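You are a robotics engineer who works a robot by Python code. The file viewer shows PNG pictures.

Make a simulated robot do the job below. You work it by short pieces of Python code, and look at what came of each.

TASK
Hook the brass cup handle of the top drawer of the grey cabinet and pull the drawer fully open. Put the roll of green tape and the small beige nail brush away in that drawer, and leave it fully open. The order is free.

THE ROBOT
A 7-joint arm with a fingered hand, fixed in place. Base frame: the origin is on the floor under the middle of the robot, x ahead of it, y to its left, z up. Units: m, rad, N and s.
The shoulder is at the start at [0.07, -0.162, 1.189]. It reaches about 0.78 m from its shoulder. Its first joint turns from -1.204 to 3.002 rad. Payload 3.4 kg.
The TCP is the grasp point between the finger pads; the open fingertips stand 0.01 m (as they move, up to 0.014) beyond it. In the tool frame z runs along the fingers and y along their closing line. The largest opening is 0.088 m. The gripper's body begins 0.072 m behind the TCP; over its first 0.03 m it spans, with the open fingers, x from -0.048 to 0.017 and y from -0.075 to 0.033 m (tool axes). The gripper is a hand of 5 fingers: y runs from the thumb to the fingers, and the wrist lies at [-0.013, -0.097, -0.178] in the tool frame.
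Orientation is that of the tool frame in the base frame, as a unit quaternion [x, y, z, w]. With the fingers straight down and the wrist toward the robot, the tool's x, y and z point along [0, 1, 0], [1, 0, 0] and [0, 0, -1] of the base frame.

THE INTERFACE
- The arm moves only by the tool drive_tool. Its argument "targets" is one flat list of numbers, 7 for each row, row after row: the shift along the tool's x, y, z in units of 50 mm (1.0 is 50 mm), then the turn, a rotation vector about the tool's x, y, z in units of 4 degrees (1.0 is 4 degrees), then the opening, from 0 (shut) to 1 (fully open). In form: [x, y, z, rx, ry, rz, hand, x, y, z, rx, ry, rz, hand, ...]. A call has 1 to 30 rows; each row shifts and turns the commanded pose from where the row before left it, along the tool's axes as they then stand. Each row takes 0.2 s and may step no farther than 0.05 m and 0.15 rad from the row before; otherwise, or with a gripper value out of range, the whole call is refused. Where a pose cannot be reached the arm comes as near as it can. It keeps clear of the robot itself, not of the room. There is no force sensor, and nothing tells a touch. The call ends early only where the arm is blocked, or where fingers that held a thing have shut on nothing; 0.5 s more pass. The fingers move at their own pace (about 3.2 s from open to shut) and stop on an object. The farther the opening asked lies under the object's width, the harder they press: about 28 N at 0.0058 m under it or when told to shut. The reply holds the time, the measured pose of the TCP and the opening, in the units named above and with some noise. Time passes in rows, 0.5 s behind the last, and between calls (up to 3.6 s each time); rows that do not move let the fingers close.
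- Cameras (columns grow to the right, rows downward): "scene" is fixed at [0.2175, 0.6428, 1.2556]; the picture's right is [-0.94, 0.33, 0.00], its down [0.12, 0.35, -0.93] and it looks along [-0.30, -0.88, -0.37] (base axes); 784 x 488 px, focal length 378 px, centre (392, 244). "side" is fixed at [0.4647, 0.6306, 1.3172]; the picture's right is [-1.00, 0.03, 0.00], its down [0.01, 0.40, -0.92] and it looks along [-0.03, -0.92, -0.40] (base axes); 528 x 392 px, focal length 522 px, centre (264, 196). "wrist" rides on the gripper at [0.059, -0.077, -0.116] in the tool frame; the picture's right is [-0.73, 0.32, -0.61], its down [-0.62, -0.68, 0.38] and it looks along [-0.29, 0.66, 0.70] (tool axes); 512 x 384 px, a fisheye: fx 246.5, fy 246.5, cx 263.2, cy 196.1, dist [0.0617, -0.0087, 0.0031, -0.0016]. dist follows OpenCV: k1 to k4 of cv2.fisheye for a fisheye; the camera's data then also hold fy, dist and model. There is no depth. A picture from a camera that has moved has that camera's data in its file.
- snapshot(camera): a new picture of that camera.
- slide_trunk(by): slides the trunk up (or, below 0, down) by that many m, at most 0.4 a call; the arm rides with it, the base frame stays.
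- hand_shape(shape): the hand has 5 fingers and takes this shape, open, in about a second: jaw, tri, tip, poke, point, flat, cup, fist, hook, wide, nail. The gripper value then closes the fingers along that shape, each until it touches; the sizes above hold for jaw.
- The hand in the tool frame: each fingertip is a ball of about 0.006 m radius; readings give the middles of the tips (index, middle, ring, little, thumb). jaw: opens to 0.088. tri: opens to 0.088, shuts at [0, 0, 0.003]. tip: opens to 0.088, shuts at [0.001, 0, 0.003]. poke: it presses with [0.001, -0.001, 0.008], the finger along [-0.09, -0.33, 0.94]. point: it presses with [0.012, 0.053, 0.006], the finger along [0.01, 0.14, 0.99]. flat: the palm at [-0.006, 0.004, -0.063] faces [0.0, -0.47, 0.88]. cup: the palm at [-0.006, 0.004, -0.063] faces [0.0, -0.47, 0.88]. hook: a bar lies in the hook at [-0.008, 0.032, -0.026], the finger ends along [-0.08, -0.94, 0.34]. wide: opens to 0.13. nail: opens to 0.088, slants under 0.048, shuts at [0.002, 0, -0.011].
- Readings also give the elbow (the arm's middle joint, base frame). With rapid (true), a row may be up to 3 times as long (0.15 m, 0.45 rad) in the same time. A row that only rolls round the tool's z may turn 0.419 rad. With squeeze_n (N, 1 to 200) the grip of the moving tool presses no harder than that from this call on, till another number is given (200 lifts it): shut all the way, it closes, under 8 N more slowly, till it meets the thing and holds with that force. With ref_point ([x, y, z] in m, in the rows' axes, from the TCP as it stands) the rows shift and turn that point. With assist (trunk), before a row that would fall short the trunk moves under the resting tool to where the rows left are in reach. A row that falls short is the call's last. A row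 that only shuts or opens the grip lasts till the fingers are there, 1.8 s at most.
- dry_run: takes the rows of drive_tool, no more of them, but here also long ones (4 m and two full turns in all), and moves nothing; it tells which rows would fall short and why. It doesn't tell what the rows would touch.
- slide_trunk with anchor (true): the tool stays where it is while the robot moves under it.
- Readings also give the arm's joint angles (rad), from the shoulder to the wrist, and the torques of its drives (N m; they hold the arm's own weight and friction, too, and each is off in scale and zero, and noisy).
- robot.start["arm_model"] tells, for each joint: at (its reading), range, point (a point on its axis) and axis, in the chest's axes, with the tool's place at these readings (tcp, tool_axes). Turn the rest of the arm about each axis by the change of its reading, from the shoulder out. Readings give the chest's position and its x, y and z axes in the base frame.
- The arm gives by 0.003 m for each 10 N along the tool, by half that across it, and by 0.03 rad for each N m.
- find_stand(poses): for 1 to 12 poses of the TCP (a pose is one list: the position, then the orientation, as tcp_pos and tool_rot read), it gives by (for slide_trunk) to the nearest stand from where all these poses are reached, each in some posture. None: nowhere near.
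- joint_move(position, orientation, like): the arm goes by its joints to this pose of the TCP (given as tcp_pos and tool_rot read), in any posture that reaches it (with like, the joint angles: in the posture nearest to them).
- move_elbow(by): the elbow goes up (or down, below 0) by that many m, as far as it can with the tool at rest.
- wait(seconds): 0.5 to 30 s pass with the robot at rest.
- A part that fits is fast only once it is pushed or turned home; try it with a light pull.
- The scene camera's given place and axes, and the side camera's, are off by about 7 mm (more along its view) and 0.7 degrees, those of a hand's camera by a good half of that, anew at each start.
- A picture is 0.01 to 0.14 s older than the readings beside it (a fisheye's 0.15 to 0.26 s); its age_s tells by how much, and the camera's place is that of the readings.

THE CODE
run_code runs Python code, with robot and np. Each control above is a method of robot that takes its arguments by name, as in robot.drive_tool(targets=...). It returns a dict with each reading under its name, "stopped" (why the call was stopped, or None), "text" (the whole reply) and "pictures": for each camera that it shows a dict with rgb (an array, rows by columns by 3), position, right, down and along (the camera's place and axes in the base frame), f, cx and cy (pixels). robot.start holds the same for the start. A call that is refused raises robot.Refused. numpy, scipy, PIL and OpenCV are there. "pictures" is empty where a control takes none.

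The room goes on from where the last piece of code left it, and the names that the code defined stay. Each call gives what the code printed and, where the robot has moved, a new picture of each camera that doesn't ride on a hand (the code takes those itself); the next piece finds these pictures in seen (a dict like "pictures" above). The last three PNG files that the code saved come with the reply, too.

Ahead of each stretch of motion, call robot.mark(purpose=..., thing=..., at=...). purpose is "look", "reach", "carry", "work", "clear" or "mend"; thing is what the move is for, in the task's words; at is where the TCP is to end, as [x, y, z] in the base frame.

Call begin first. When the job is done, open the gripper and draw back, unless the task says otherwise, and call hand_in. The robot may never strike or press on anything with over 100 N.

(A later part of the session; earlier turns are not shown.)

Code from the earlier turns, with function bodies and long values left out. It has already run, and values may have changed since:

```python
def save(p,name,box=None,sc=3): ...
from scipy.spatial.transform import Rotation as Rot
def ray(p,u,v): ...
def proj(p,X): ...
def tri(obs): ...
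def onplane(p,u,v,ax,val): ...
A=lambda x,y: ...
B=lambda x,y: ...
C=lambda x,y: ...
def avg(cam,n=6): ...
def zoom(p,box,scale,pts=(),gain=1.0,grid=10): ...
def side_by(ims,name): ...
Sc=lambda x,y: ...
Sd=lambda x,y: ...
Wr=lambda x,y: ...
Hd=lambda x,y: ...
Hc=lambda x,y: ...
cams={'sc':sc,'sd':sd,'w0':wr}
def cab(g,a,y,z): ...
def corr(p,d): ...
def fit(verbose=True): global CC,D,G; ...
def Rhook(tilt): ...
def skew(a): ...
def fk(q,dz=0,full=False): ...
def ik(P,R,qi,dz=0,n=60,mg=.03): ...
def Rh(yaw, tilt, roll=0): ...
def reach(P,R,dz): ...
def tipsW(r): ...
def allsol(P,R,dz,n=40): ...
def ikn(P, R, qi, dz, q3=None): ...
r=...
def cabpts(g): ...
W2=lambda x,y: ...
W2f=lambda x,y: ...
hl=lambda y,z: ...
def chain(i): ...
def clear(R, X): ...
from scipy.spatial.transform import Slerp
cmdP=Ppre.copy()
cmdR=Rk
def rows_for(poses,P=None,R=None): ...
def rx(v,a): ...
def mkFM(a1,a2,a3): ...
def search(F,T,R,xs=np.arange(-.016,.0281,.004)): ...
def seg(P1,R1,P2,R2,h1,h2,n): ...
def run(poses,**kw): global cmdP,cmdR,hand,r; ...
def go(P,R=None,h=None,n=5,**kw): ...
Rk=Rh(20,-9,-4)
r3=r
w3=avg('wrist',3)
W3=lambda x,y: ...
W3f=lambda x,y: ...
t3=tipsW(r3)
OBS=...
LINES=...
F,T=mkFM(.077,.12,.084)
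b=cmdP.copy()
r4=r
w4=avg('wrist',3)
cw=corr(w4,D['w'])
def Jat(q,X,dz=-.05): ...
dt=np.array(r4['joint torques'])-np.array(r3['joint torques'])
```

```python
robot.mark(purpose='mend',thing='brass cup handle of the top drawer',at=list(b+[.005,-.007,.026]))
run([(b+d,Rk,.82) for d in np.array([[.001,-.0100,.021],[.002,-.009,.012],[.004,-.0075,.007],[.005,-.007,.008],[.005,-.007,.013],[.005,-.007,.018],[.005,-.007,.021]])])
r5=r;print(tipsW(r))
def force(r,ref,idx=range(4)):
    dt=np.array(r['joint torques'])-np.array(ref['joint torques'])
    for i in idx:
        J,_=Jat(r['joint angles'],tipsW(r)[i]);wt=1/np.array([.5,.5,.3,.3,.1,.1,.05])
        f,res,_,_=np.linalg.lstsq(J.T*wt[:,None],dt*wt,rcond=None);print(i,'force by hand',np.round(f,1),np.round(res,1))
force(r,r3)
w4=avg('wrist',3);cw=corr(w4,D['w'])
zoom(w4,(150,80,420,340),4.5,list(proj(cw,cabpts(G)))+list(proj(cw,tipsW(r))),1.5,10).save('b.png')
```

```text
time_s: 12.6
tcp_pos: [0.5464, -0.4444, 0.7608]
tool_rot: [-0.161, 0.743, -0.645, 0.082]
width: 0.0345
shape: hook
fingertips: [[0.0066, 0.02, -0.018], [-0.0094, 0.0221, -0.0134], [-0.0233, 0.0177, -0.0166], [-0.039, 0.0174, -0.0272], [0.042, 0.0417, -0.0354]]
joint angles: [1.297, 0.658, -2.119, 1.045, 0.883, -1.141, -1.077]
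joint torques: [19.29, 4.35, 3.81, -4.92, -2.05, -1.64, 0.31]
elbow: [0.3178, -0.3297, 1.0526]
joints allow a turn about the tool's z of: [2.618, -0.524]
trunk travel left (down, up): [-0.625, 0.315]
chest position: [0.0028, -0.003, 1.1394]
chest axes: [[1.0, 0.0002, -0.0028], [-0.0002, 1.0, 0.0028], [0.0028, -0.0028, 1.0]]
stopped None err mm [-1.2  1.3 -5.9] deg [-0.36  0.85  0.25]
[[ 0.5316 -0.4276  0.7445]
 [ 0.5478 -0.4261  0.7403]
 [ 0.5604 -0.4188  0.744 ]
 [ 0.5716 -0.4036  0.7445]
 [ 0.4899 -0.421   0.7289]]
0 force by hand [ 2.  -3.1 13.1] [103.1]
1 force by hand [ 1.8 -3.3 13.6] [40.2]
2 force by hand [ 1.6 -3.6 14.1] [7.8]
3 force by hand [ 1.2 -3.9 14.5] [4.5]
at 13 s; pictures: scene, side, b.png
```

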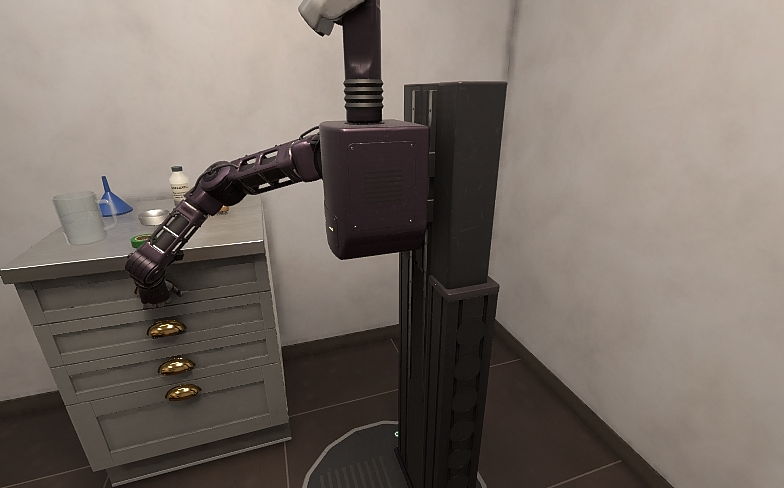

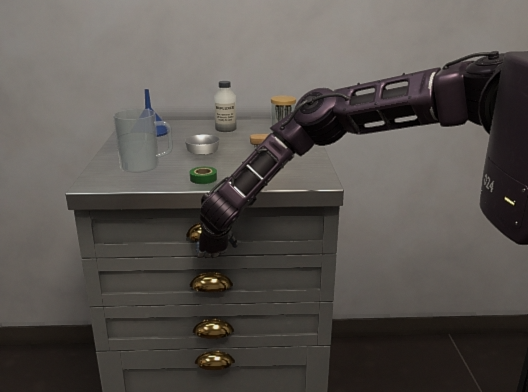

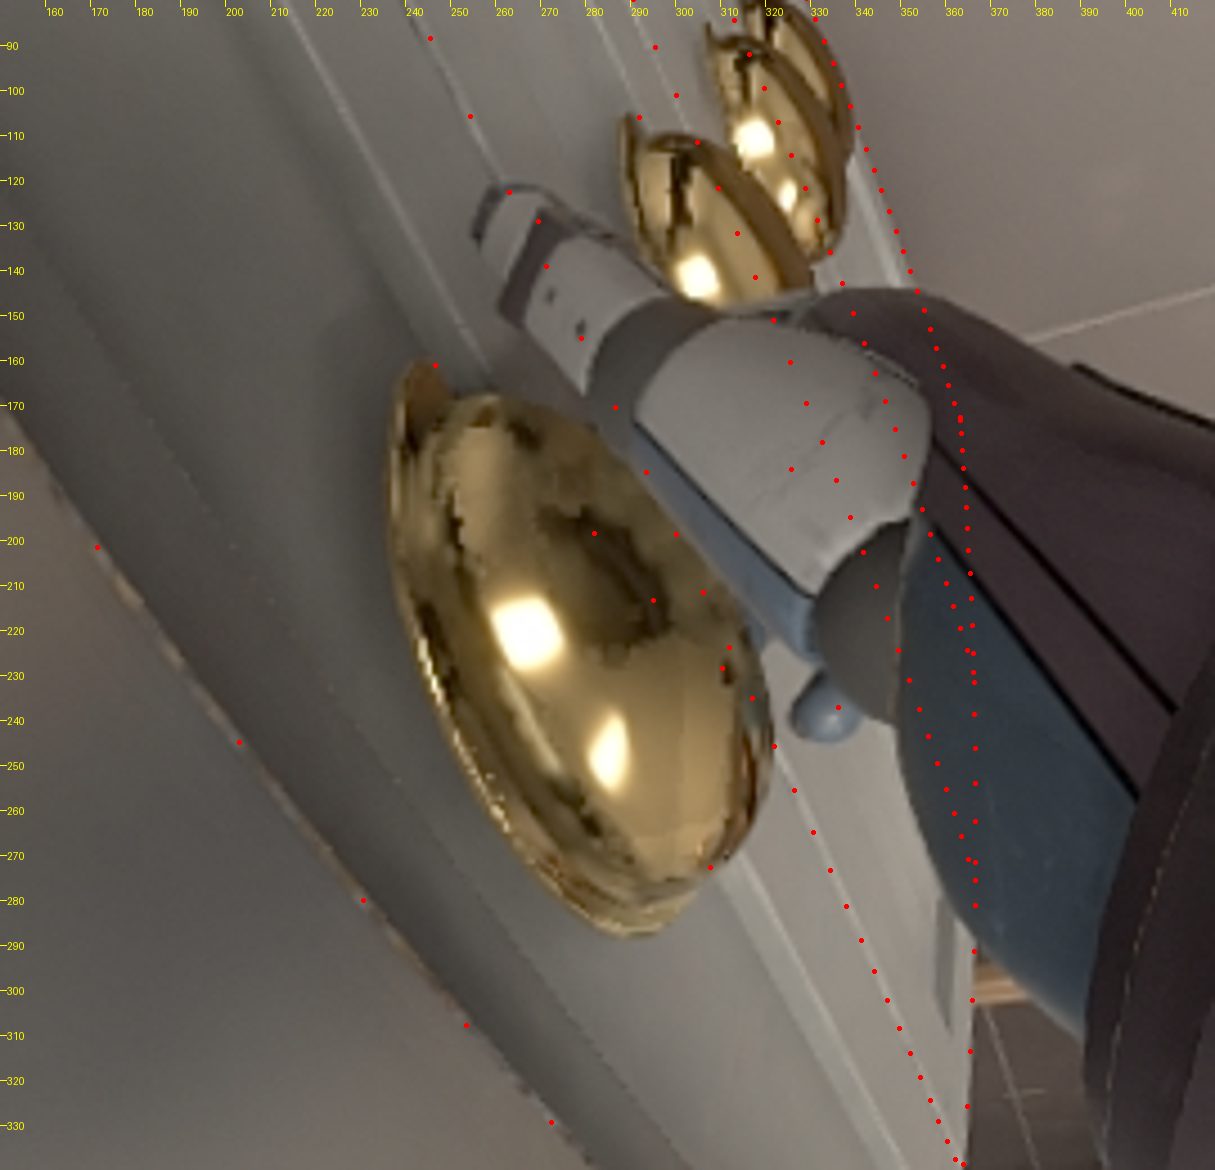

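```python
piv=(np.array(r3['fingertips'][2])+np.array(r3['fingertips'][3]))/2
pb=b+Rk.apply(piv)
R2=Rh(23,-9,-2)
sl=Slerp([0,1],Rot.concatenate([Rk,R2]))
path=[([.005,-.006,.013],0),([.005,-.003,.009],.3),([.005,0,.009],.7),([.005,0,.012],1),([.005,-.003,.012],1),([.005,-.0062,.012],1),([.005,-.0062,.014],1),([.005,-.0062,.019],1),([.005,-.0062,.022],1)]
ps=[(pb+d-sl(t).apply(piv),sl(t),.82) for d,t in path]
print(ps[5][0]+R2.apply(r3['fingertips']))
robot.mark(purpose='mend',thing='brass cup handle of the top drawer',at=list(ps[-1][0]))
run(ps)
r6=r;print(tipsW(r));force(r,r3)
w4=avg('wrist',3);cw=corr(w4,D['w'])
zoom(w4,(150,80,420,340),4.5,list(proj(cw,cabpts(G)))+list(proj(cw,tipsW(r))),1.5,10).save('b.png')
```

```text
[[ 0.5342 -0.4296  0.74  ]
 [ 0.5505 -0.4273  0.7366]
 [ 0.5624 -0.4195  0.741 ]
 [ 0.572  -0.4026  0.7478]
 [ 0.493  -0.4248  0.7225]]
time_s: 15.0
tcp_pos: [0.5488, -0.4463, 0.7654]
tool_rot: [-0.162, 0.743, -0.639, 0.116]
width: 0.0328
shape: hook
fingertips: [[0.0066, 0.02, -0.018], [-0.0094, 0.0221, -0.0134], [-0.0233, 0.0177, -0.0166], [-0.0381, 0.012, -0.0295], [0.0419, 0.0394, -0.0352]]
joint angles: [1.309, 0.705, -2.115, 1.117, 0.819, -1.101, -1.038]
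joint torques: [12.41, 0.92, 3.45, -1.42, -0.26, -0.22, 0.0]
elbow: [0.3096, -0.3431, 1.0603]
joints allow a turn about the tool's z of: [2.618, -0.698]
trunk travel left (down, up): [-0.625, 0.315]
chest position: [0.0017, -0.003, 1.139]
chest axes: [[1.0, -0.0001, -0.001], [0.0001, 1.0, 0.0022], [0.001, -0.0022, 1.0]]
stopped None err mm [-0.2 -0.2 -1.3] deg [ 0.01 -0.01 -0.1 ]
[[ 0.534  -0.4298  0.7487]
 [ 0.5503 -0.4275  0.7454]
 [ 0.5623 -0.4198  0.7497]
 [ 0.5716 -0.403   0.7569]
 [ 0.4932 -0.4253  0.7335]]
0 force by hand [0.8 1.2 1.3] [6.1]
1 force by hand [0.7 1.2 1.3] [6.4]
2 force by hand [0.6 1.1 1.2] [6.6]
3 force by hand [0.7 1.1 1.1] [6.8]
at 15 s; pictures: scene, side, b.png
```

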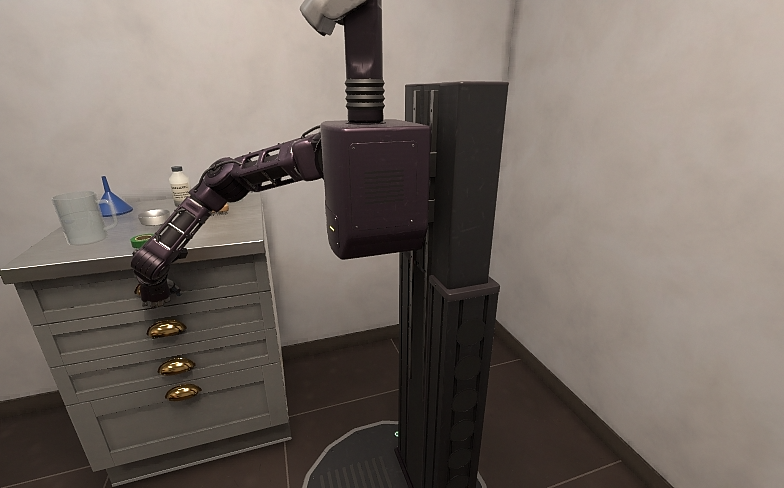

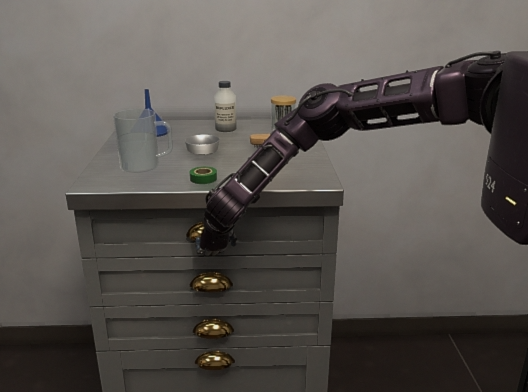

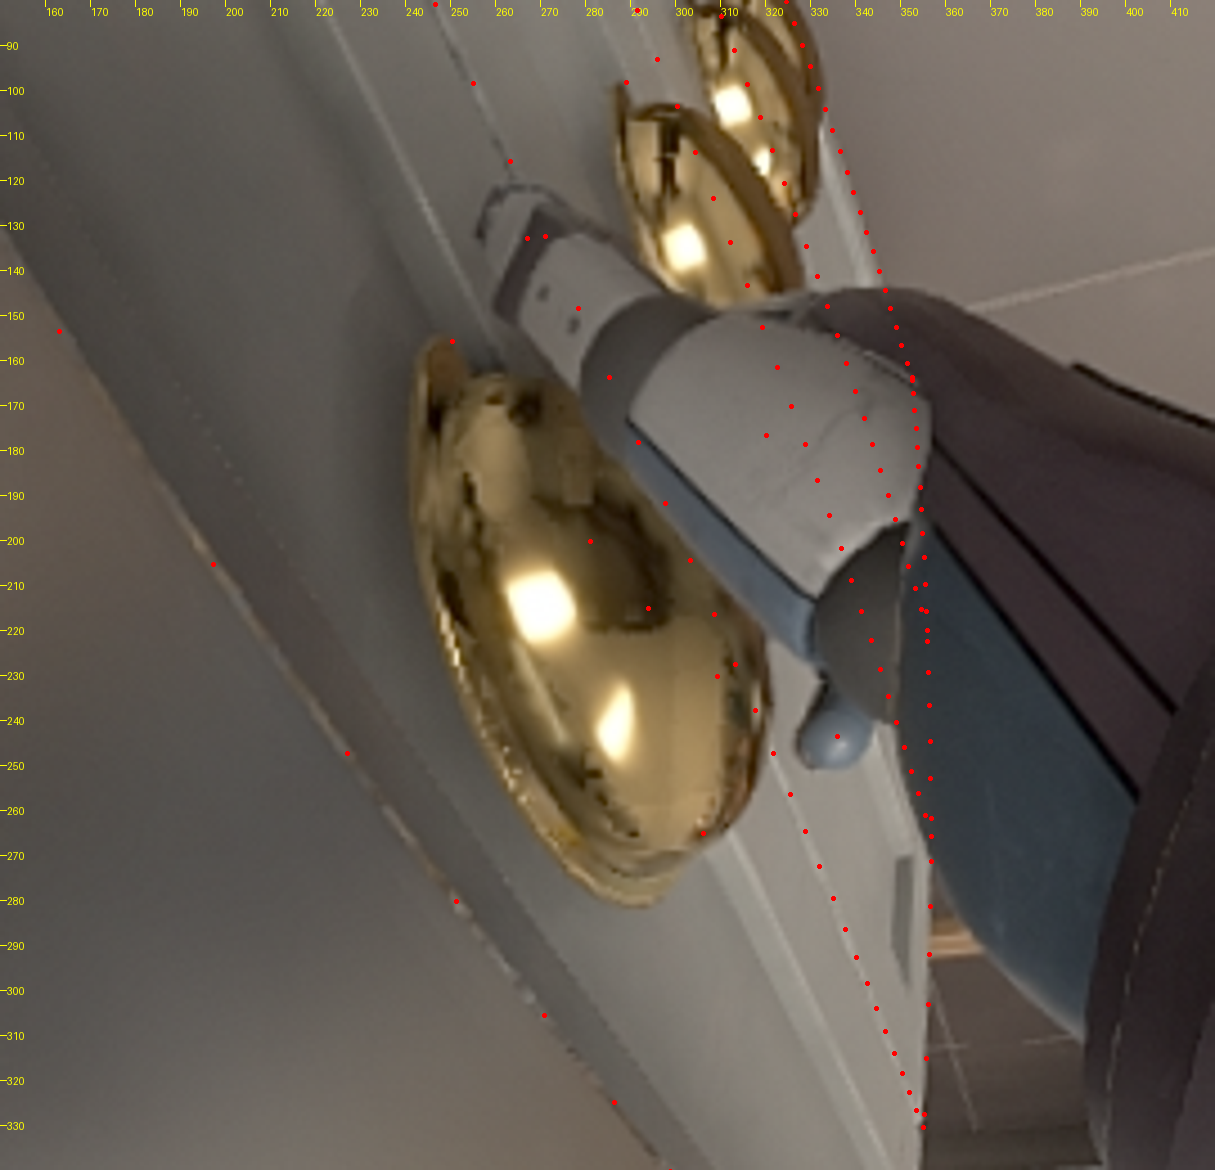

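```python
b2=cmdP.copy()
robot.mark(purpose='work',thing='top drawer, by its brass cup handle',at=list(b2+[-.003,.3,.009]))
run([(b2+d,R2,.82) for d in np.array([[-.002,0,.003],[-.003,0,.007],[-.003,.001,.009],[-.003,.004,.009],[-.003,.009,.009],[-.003,.016,.009],[-.003,.025,.009],[-.003,.034,.009],[-.003,.04,.009]])])
r7=r;print(tipsW(r));force(r,r3)
def wshow(name='b.png'):
    global w4,cw
    w4=avg('wrist',3);cw=corr(w4,D['w'])
    zoom(w4,(0,0,512,384),2.5,list(proj(cw,tipsW(r))),1.4,20).save(name)
wshow()
```

```text
time_s: 17.2
tcp_pos: [0.5458, -0.4079, 0.773]
tool_rot: [-0.162, 0.742, -0.641, 0.114]
width: 0.0327
shape: hook
fingertips: [[0.0066, 0.02, -0.018], [-0.0094, 0.0221, -0.0134], [-0.0233, 0.0177, -0.0186], [-0.0381, 0.012, -0.0295], [0.0414, 0.0411, -0.0349]]
joint angles: [1.347, 0.674, -2.135, 1.229, 0.819, -1.21, -0.955]
joint torques: [13.65, 0.03, 4.42, -0.43, -0.28, -0.43, 0.05]
elbow: [0.3165, -0.334, 1.0661]
joints allow a turn about the tool's z of: [2.793, -0.873]
trunk travel left (down, up): [-0.625, 0.315]
chest position: [0.0019, -0.0026, 1.1396]
chest axes: [[1.0, 0.0002, -0.0019], [-0.0002, 1.0, 0.0028], [0.0019, -0.0028, 1.0]]
stopped None err mm [-0.2 -1.8 -2.7] deg [-0.27  0.11 -0.25]
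[[ 0.5311 -0.3915  0.7563]
 [ 0.5473 -0.3892  0.7529]
 [ 0.5586 -0.3797  0.7575]
 [ 0.5687 -0.3647  0.7642]
 [ 0.4906 -0.3868  0.7393]]
0 force by hand [-1.   4.7  5.7] [4.1]
1 force by hand [-1.5  4.7  5.9] [4.6]
2 force by hand [-2.   4.7  6.2] [5.]
3 force by hand [-2.7  4.6  6.5] [5.6]
at 17 s; pictures: scene, side, b.png
```

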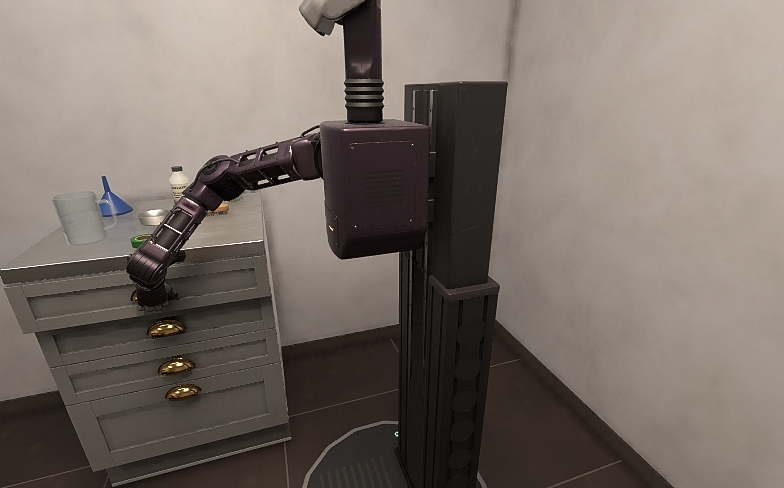

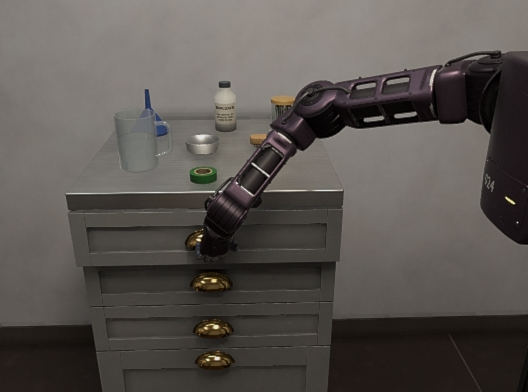

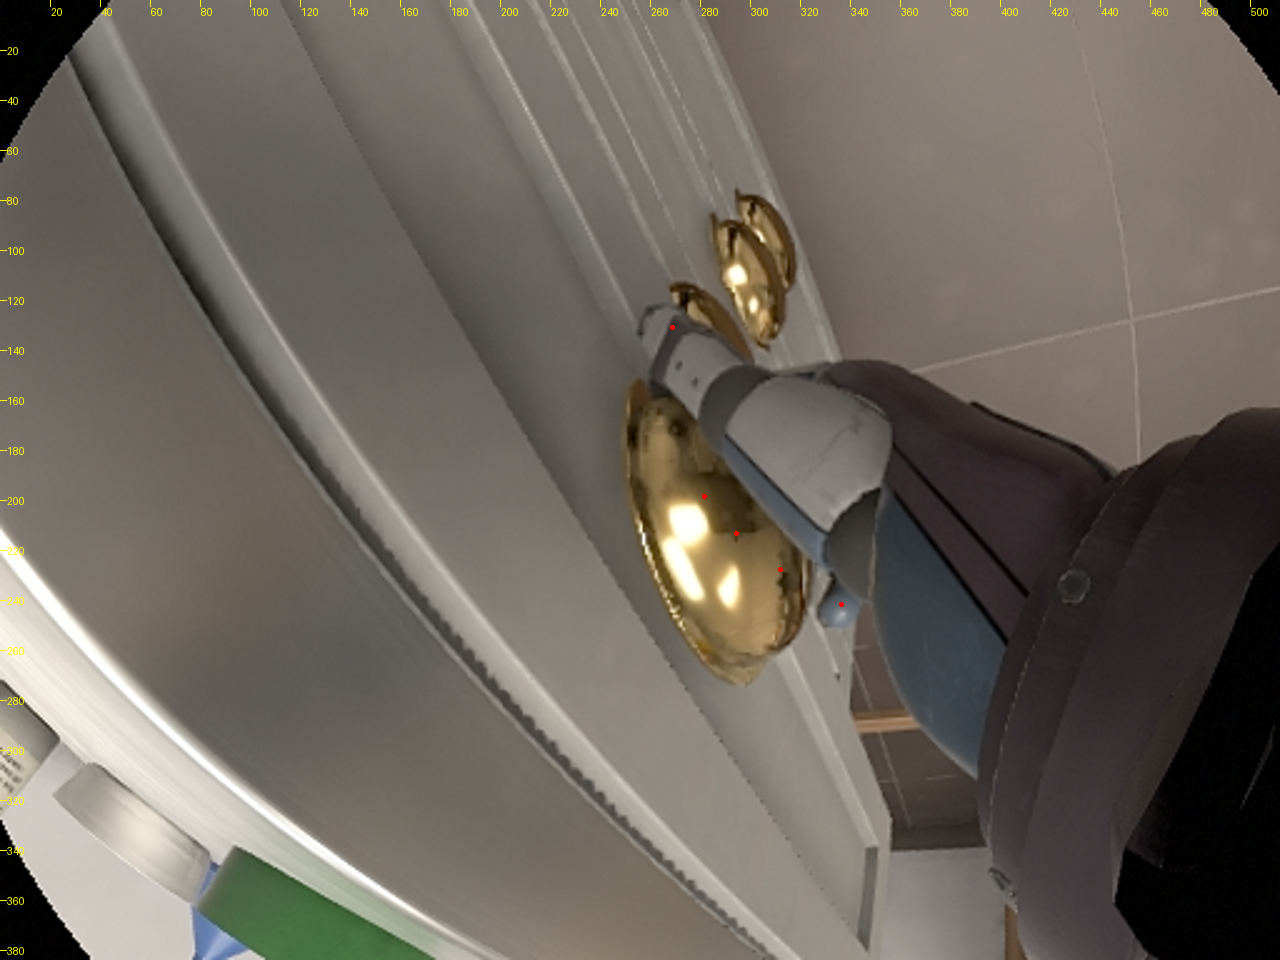

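```python
b3=b2+[-.003,0,.008]
x=robot.dry_run(targets=rows_for([(b3+[0,y,0],R2,.82) for y in np.arange(.06,.47,.02)]));print(x['text'][:300])
go(b3+[0,.16,0],n=12)
r8=r;print(tipsW(r));force(r,r7,[2]);wshow()
```

```text
would fall short: row 19, 20, 21 (row 19: the arm would meet the robot's body; short by 0.006 m and 0.0 rad; no clear posture reaches the last pose from here; it does with the tool turned by [0.367, 0.105, 0.349] rad about the base axes; with assist the robot looks for a place from which the rows ar
time_s: 20.0
tcp_pos: [0.5464, -0.2889, 0.7721]
tool_rot: [-0.163, 0.742, -0.641, 0.114]
width: 0.0325
shape: hook
fingertips: [[0.0059, 0.0199, -0.0186], [-0.0094, 0.0221, -0.0134], [-0.0233, 0.0177, -0.0186], [-0.0381, 0.012, -0.0295], [0.0414, 0.0411, -0.0349]]
joint angles: [1.367, 0.431, -2.168, 1.267, 0.922, -1.377, -0.791]
joint torques: [14.83, -0.92, 4.7, -0.73, -0.61, -0.12, -0.01]
elbow: [0.3485, -0.2706, 1.0644]
joints allow a turn about the tool's z of: [1.047, -0.524]
trunk travel left (down, up): [-0.625, 0.315]
chest position: [0.0015, -0.0021, 1.1399]
chest axes: [[1.0, 0.0, -0.0013], [0.0, 1.0, 0.0022], [0.0013, -0.0022, 1.0]]
stopped None err mm [ 0.4 -2.8 -2.6] deg [-0.28  0.18 -0.17]
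[[ 0.532  -0.2717  0.7555]
 [ 0.5479 -0.2702  0.752 ]
 [ 0.5591 -0.2607  0.7565]
 [ 0.5692 -0.2457  0.7633]
 [ 0.4912 -0.2679  0.7385]]
2 force by hand [ 2.3  0.7 -0.1] [2.8]
at 20 s; pictures: scene, side, b.png
```

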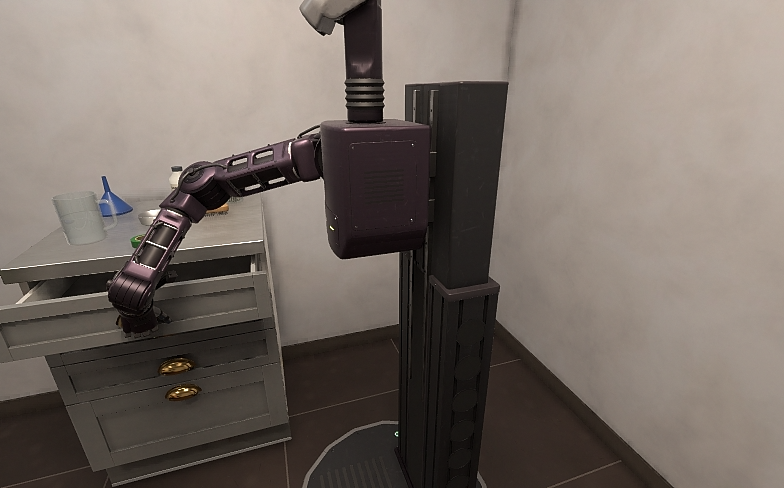

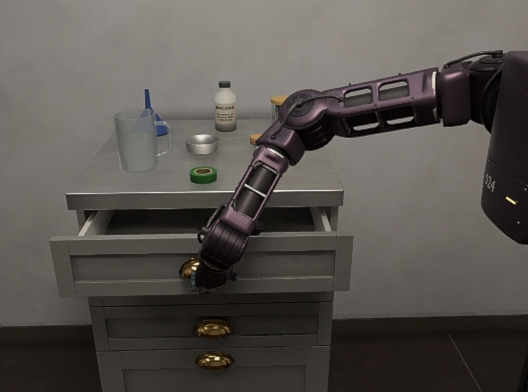

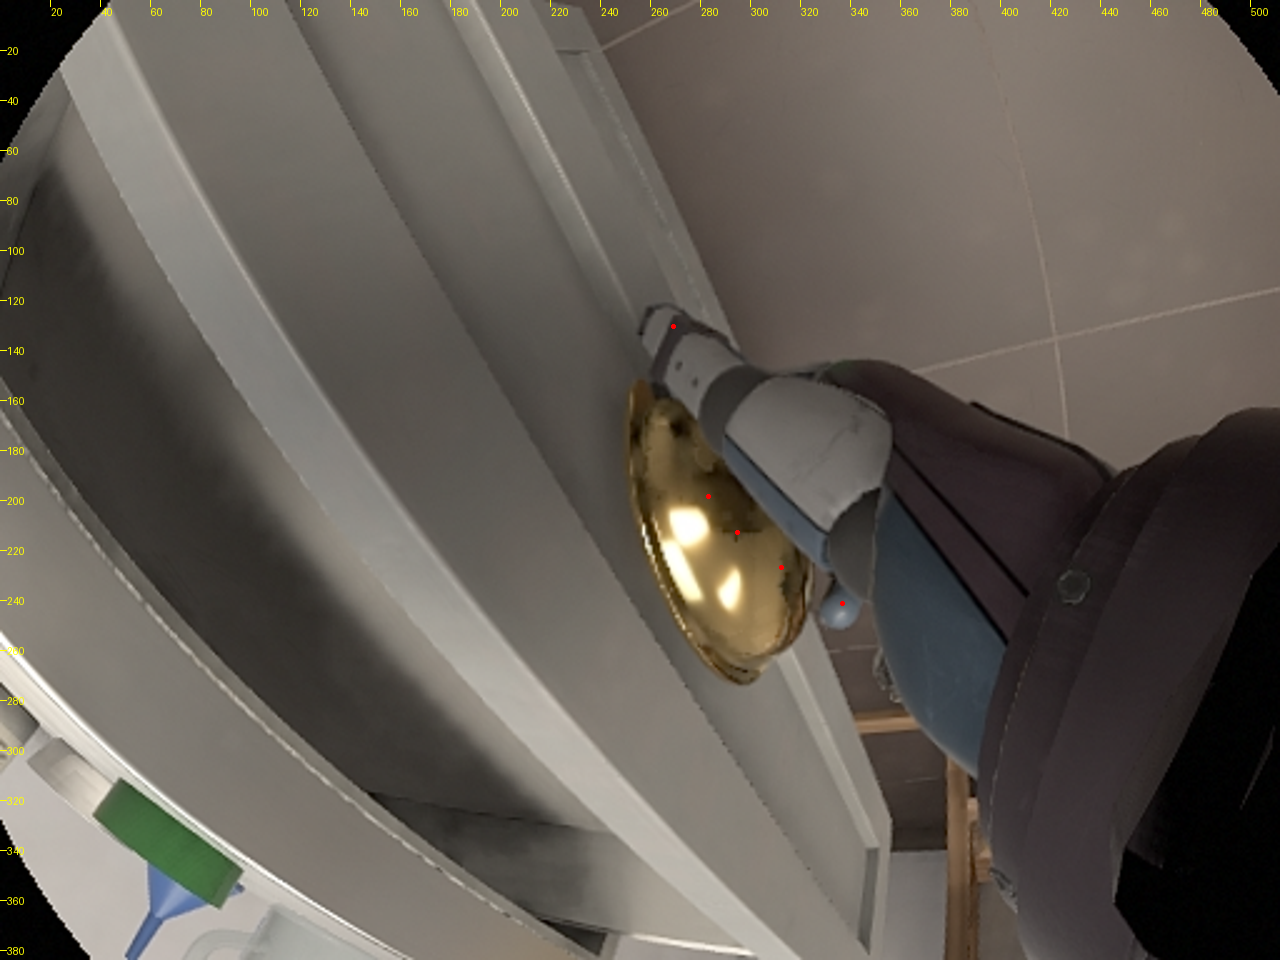

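```python
import io,contextlib
y=.16;prev=r8
while y<.395:
    with contextlib.redirect_stdout(io.StringIO()):
        run([(b3+[0,y+.01,0],R2,.82),(b3+[0,y+.02,0],R2,.82)])
    y+=.02;e=(np.array(r['tcp_pos'])-cmdP)*1000
    print(round(y,3),np.round(e,1),r['stopped'],r['fingertips'][2],r['joint angles'],r['joint torques'])
    if r['stopped'] or e[1]<-5.5 or np.abs(np.array(r['fingertips'][2])-r8['fingertips'][2]).max()>.003:break
    prev=r
r9=r;print(r['text']);force(r,prev,[2]);wshow()
```

```text
0.18 [ 0.6 -3.1 -2.2] None [-0.0233, 0.0177, -0.0186] [1.398, 0.367, -2.229, 1.264, 0.984, -1.37, -0.745] [15.08, -0.28, 4.32, -0.74, -0.51, -0.33, 0.03]
0.2 [ 0.5 -2.3 -2.8] None [-0.023, 0.0167, -0.0177] [1.401, 0.312, -2.246, 1.243, 1.019, -1.375, -0.724] [14.24, -0.49, 3.78, -1.0, -0.25, -0.19, 0.06]
0.22 [ 1.5 -2.7 -2.3] None [-0.0232, 0.0182, -0.0174] [1.407, 0.253, -2.264, 1.222, 1.061, -1.384, -0.709] [15.5, -0.18, 4.05, -1.13, -0.57, -0.33, 0.05]
0.24 [ 1.9 -1.2 -1.7] None [-0.023, 0.0175, -0.0167] [1.395, 0.206, -2.246, 1.192, 1.073, -1.412, -0.703] [14.14, -0.56, 4.16, -0.62, -0.34, -0.22, 0.08]
0.26 [ 0.4 -0.7 -2.6] None [-0.0228, 0.0161, -0.0175] [1.398, 0.145, -2.269, 1.159, 1.121, -1.412, -0.691] [15.02, -0.67, 3.82, -0.88, -0.34, -0.46, 0.04]
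0.28 [-1.3  0.7 -0.7] None [-0.0233, 0.0183, -0.0164] [1.408, 0.08, -2.304, 1.129, 1.175, -1.41, -0.672] [14.4, -0.77, 3.84, -0.68, 0.13, -0.76, 0.05]
0.3 [ 0.3 -1.5 -1.9] None [-0.0241, 0.0182, -0.0182] [1.395, 0.019, -2.313, 1.07, 1.21, -1.414, -0.679] [14.24, -1.29, 3.38, -0.94, -0.07, -0.53, 0.04]
0.32 [-0.9 -1.2 -1.2] None [-0.0228, 0.0177, -0.0164] [1.384, -0.044, -2.327, 1.002, 1.25, -1.414, -0.698] [15.69, -1.05, 3.43, -1.55, -0.48, -0.57, 0.04]
0.34 [-0.1 -1.5 -1.1] None [-0.0235, 0.018, -0.0181] [1.372, -0.112, -2.347, 0.925, 1.297, -1.415, -0.719] [15.28, -2.3, 3.34, -2.4, -0.68, -0.44, -0.03]
0.36 [ 0.6 -0.2 -0.5] None [-0.0228, 0.0186, -0.0172] [1.361, -0.183, -2.375, 0.845, 1.349, -1.417, -0.744] [17.27, -2.14, 2.7, -2.69, -0.98, -0.81, 0.04]
0.38 [ 0.7 -0.1 -0.3] None [-0.0226, 0.0182, -0.0179] [1.321, -0.246, -2.361, 0.731, 1.353, -1.435, -0.792] [17.18, -2.38, 1.95, -2.7, -0.96, -0.65, 0.05]
0.4 [-0.7 -1.5 -2. ] None [-0.0237, 0.0166, -0.017] [1.285, -0.323, -2.396, 0.602, 1.398, -1.436, -0.84] [15.51, -3.27, 1.9, -2.38, -0.64, -0.38, 0.08]
time_s: 30.9
tcp_pos: [0.5453, -0.0476, 0.7727]
tool_rot: [-0.162, 0.741, -0.642, 0.114]
width: 0.0328
shape: hook
fingertips: [[0.0062, 0.0192, -0.0182], [-0.0094, 0.0221, -0.0134], [-0.0237, 0.0166, -0.017], [-0.0374, 0.0114, -0.0301], [0.0426, 0.0415, -0.0348]]
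joint angles: [1.285, -0.323, -2.396, 0.602, 1.398, -1.436, -0.84]
joint torques: [15.51, -3.27, 1.9, -2.38, -0.64, -0.38, 0.08]
elbow: [0.3389, -0.0461, 1.0387]
joints allow a turn about the tool's z of: [0.873, 0.0]
trunk travel left (down, up): [-0.625, 0.315]
chest position: [0.0026, 0.0, 1.1383]
chest axes: [[1.0, 0.0, -0.0018], [0.0, 1.0, 0.0005], [0.0018, -0.0005, 1.0]]
2 force by hand [0. 0. 0.] [0.]
at 31 s; pictures: scene, side, b.png
```

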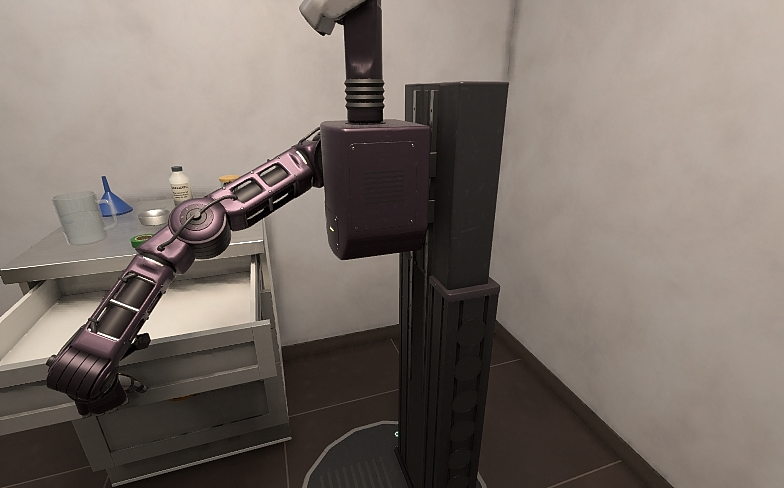

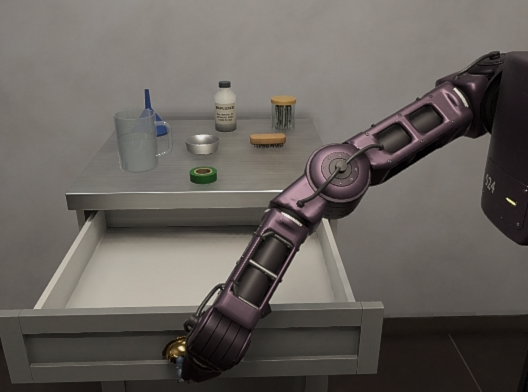

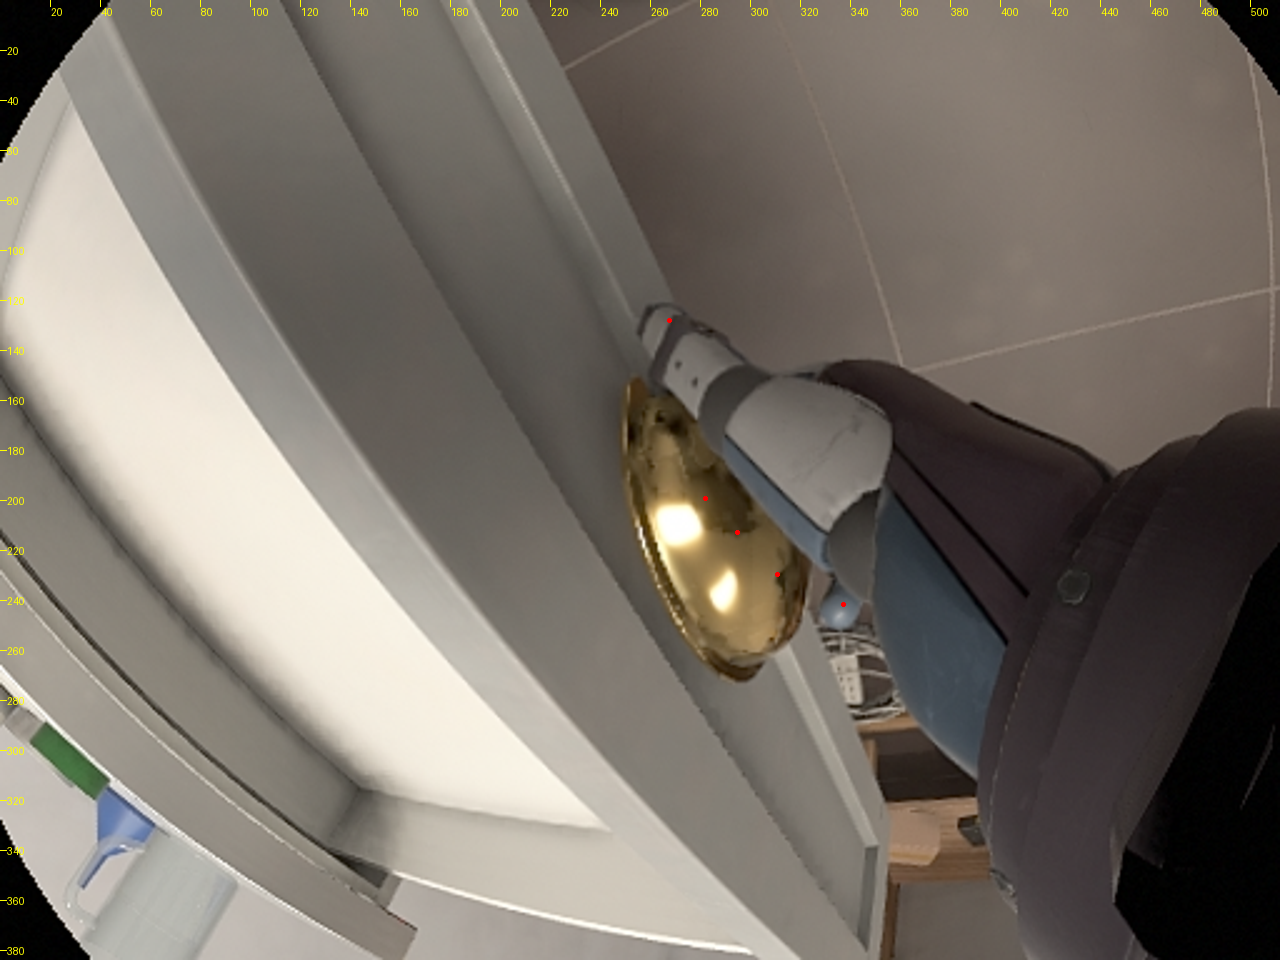

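```python
sd9=corr(avg('side'),D['sd']);sc9=corr(avg('scene'),D['sc'])
zoom(sd9,(0,180,400,392),3.3,(),1.5).save('a.png')
print('back floor corner',tri([(cw,362/2.5,787/2.5),(sd9,107,227)]))
pv=np.array([-.0233,.0177,-.017]);X0=cmdP+cmdR.apply(pv)
for ori in[(23,-9,-2),(26,-12,2),(27,-14,4),(28,-15,8),(30,-18,8),(32,-20,10),(35,-20,15)]:
    R=Rh(*ori)
    x=robot.dry_run(targets=rows_for([(X0+[0,y,0]-R.apply(pv),R,.82) for y in np.arange(0,.125,.01)]));print(ori,x['text'][:170])
    print('    ',np.round(1000*R.apply(np.array(r3['fingertips'])-pv)).tolist())
```

```text
back floor corner (array([ 0.8061, -0.5299,  0.7264]), [array([-0.5,  0.1]), array([-0.3,  0.5])])
(23, -9, -2) would fall short: row 3, 4, 5, 6, 7, 8, 9, 10, 11, 12, 13 (row 3: the arm would meet the robot's body; short by 0.006 m and 0.0 rad; no clear posture reaches the last pos
     [[-28.0, -10.0, -1.0], [-12.0, -8.0, -4.0], [0.0, -0.0, -0.0], [10.0, 17.0, 7.0], [-69.0, -6.0, -19.0]]
(26, -12, 2) would fall short: row 7, 8, 9, 10, 11, 12, 13 (row 7: joint 2, 6 at its end (1 is at the shoulder); short by 0.009 m and 0.0 rad; no clear posture reaches the last pose f
     [[-27.0, -12.0, -3.0], [-11.0, -8.0, -6.0], [0.0, -0.0, -0.0], [9.0, 16.0, 8.0], [-68.0, -8.0, -22.0]]
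(27, -14, 4) would fall short: row 8, 9, 10, 11, 12, 13 (row 8: the arm would meet the robot's body; short by 0.005 m and 0.0 rad; no clear posture reaches the last pose from here; it
     [[-27.0, -12.0, -4.0], [-11.0, -8.0, -6.0], [0.0, -0.0, -0.0], [8.0, 16.0, 9.0], [-68.0, -8.0, -23.0]]
(28, -15, 8) would fall short: row 10, 11, 12, 13 (row 10: joint 2, 6 at its end (1 is at the shoulder); short by 0.007 m and 0.0 rad; no clear posture reaches the last pose from here
     [[-27.0, -12.0, -6.0], [-10.0, -8.0, -7.0], [0.0, -0.0, -0.0], [7.0, 16.0, 10.0], [-66.0, -8.0, -27.0]]
(30, -18, 8) would fall short: row 12, 13 (row 12: joint 2, 6 at its end (1 is at the shoulder); short by 0.012 m and 0.0 rad; the last pose is in reach with the trunk moved by -0.1 m
     [[-26.0, -13.0, -6.0], [-10.0, -8.0, -7.0], [0.0, -0.0, -0.0], [7.0, 16.0, 11.0], [-66.0, -10.0, -26.0]]
(32, -20, 10) every row is in reach
fingertips at the last pose, as now bent (base frame): [[0.534, 0.087, 0.752], [0.549, 0.092, 0.751], [0.559, 0.102, 0.759], [0.564, 0.116, 0.771], 
     [[-26.0, -14.0, -7.0], [-10.0, -8.0, -8.0], [0.0, -0.0, -0.0], [6.0, 15.0, 12.0], [-66.0, -11.0, -27.0]]
(35, -20, 15) every row is in reach
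fingertips at the last pose, as now bent (base frame): [[0.535, 0.085, 0.75], [0.55, 0.091, 0.75], [0.559, 0.101, 0.76], [0.563, 0.115, 0.773], [0.4
     [[-24.0, -15.0, -9.0], [-9.0, -8.0, -9.0], [0.0, -0.0, -0.0], [4.0, 15.0, 13.0], [-63.0, -13.0, -33.0]]
at 31 s; pictures: scene, side, a.png
```

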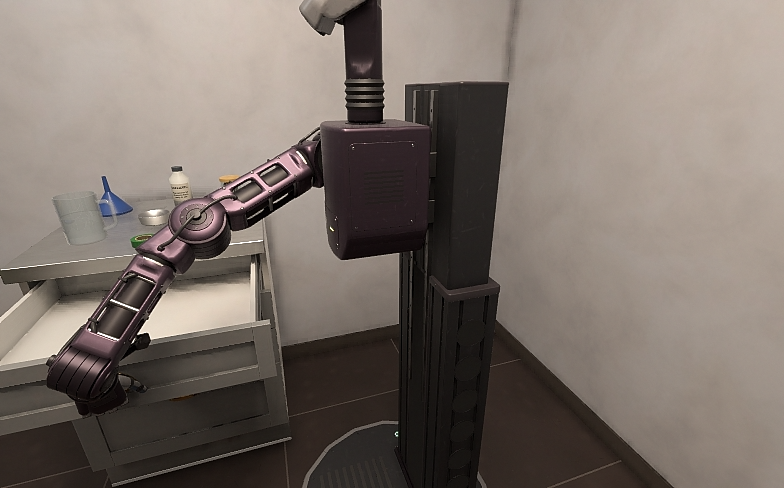

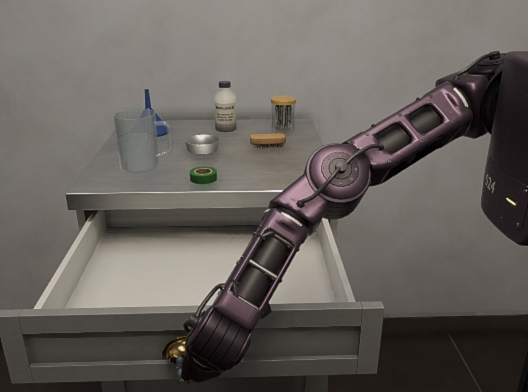

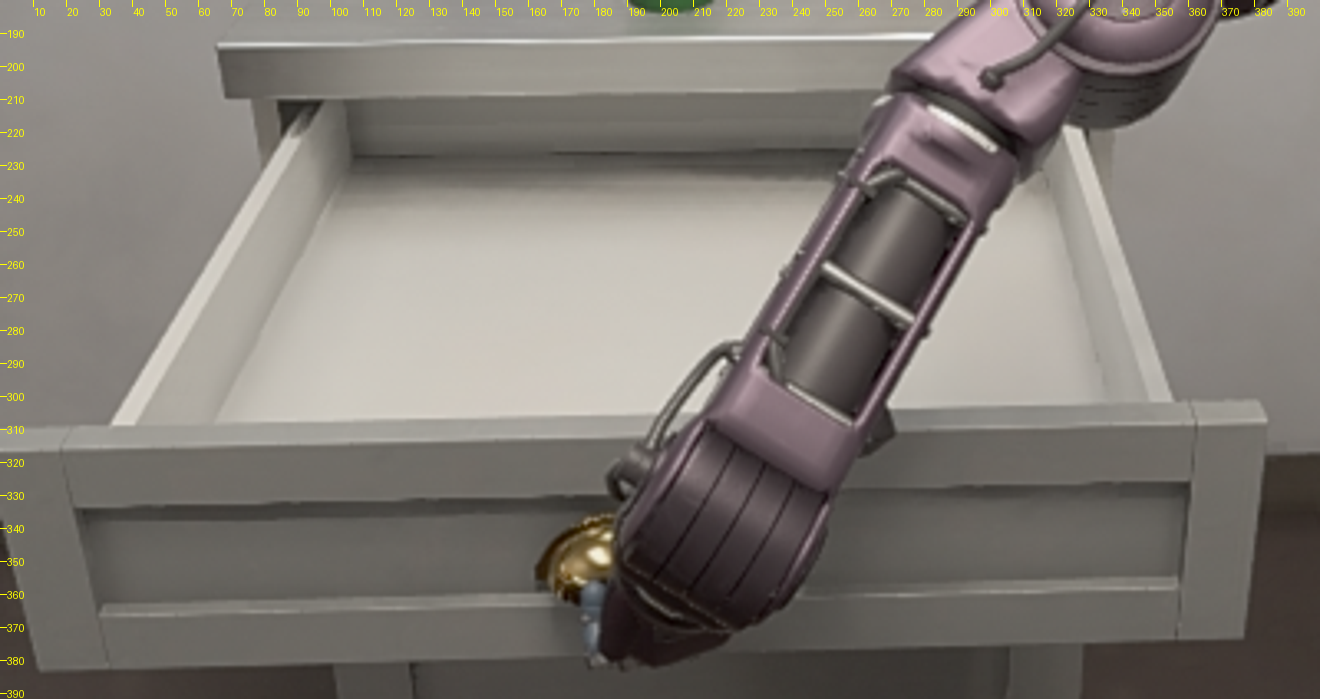

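```python
robot.mark(purpose='work',thing='top drawer, by its brass cup handle',at=list(cmdP+[0,.04,0]))
ys=[0,.015,.03,.045,.06,.075];os_=np.array([(23,-9,-2),(24,-10,-.5),(25,-11,1),(26,-12,2.5),(27,-14,4.5),(28,-15,8)],float)
def pose_at(y):
    R=Rh(*[np.interp(y,ys,os_[:,k]) for k in range(3)]);return (X0+[0,y,0]-R.apply(pv),R,.82)
y=0;prev=r9
while y<.07:
    with contextlib.redirect_stdout(io.StringIO()):
        run([pose_at(y+.0075),pose_at(y+.015)])
    y+=.015;e=(np.array(r['tcp_pos'])-cmdP)*1000
    print(round(y,3),np.round(e,1),r['stopped'],r['fingertips'][2],r['joint angles'],r['joint torques'])
    if r['stopped'] or e[1]<-4.5 or np.abs(np.array(r['fingertips'][2])-pv).max()>.003:break
    prev=r
r10=r;print(r['text']);force(r,prev,[2]);wshow()
```

```text
0.015 [ 0.  -0.1  0.7] None [-0.023, 0.0179, -0.0178] [1.283, -0.347, -2.386, 0.599, 1.382, -1.424, -0.826] [13.9, -3.95, 2.24, -2.13, -0.34, -0.53, -0.02]
0.03 [ 0.3 -0.6  0. ] None [-0.0232, 0.0176, -0.0161] [1.274, -0.372, -2.375, 0.576, 1.372, -1.408, -0.82] [14.48, -4.28, 2.26, -2.62, -0.58, -0.48, -0.06]
0.045 [ 0.4 -1.8 -0.9] None [-0.0232, 0.0177, -0.0184] [1.241, -0.382, -2.285, 0.532, 1.281, -1.417, -0.843] [14.5, -4.63, 2.04, -1.97, -0.72, -0.16, -0.01]
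0.06 [  1.2 -13.8  -0.6] None [-0.0236, 0.0174, -0.0165] [1.244, -0.38, -2.274, 0.546, 1.269, -1.393, -0.829] [16.88, -15.42, 5.43, 0.26, -0.84, 3.24, -0.06]
time_s: 34.7
tcp_pos: [0.5483, -0.0025, 0.7697]
tool_rot: [-0.16, 0.765, -0.602, 0.163]
width: 0.0331
shape: hook
fingertips: [[0.006, 0.0209, -0.0167], [-0.0094, 0.0221, -0.0134], [-0.0236, 0.0174, -0.0165], [-0.0374, 0.0114, -0.0301], [0.0421, 0.0395, -0.035]]
joint angles: [1.244, -0.38, -2.274, 0.546, 1.269, -1.393, -0.829]
joint torques: [16.88, -15.42, 5.43, 0.26, -0.84, 3.24, -0.06]
elbow: [0.3268, -0.0228, 1.0303]
joints allow a turn about the tool's z of: [1.047, 0.0]
trunk travel left (down, up): [-0.625, 0.315]
chest position: [0.0019, -0.0049, 1.1376]
chest axes: [[1.0, -0.0014, -0.0012], [0.0014, 1.0, 0.004], [0.0012, -0.0041, 1.0]]
2 force by hand [ 4.1 19.3  1.5] [13.6]
at 35 s; pictures: scene, side, b.png
```

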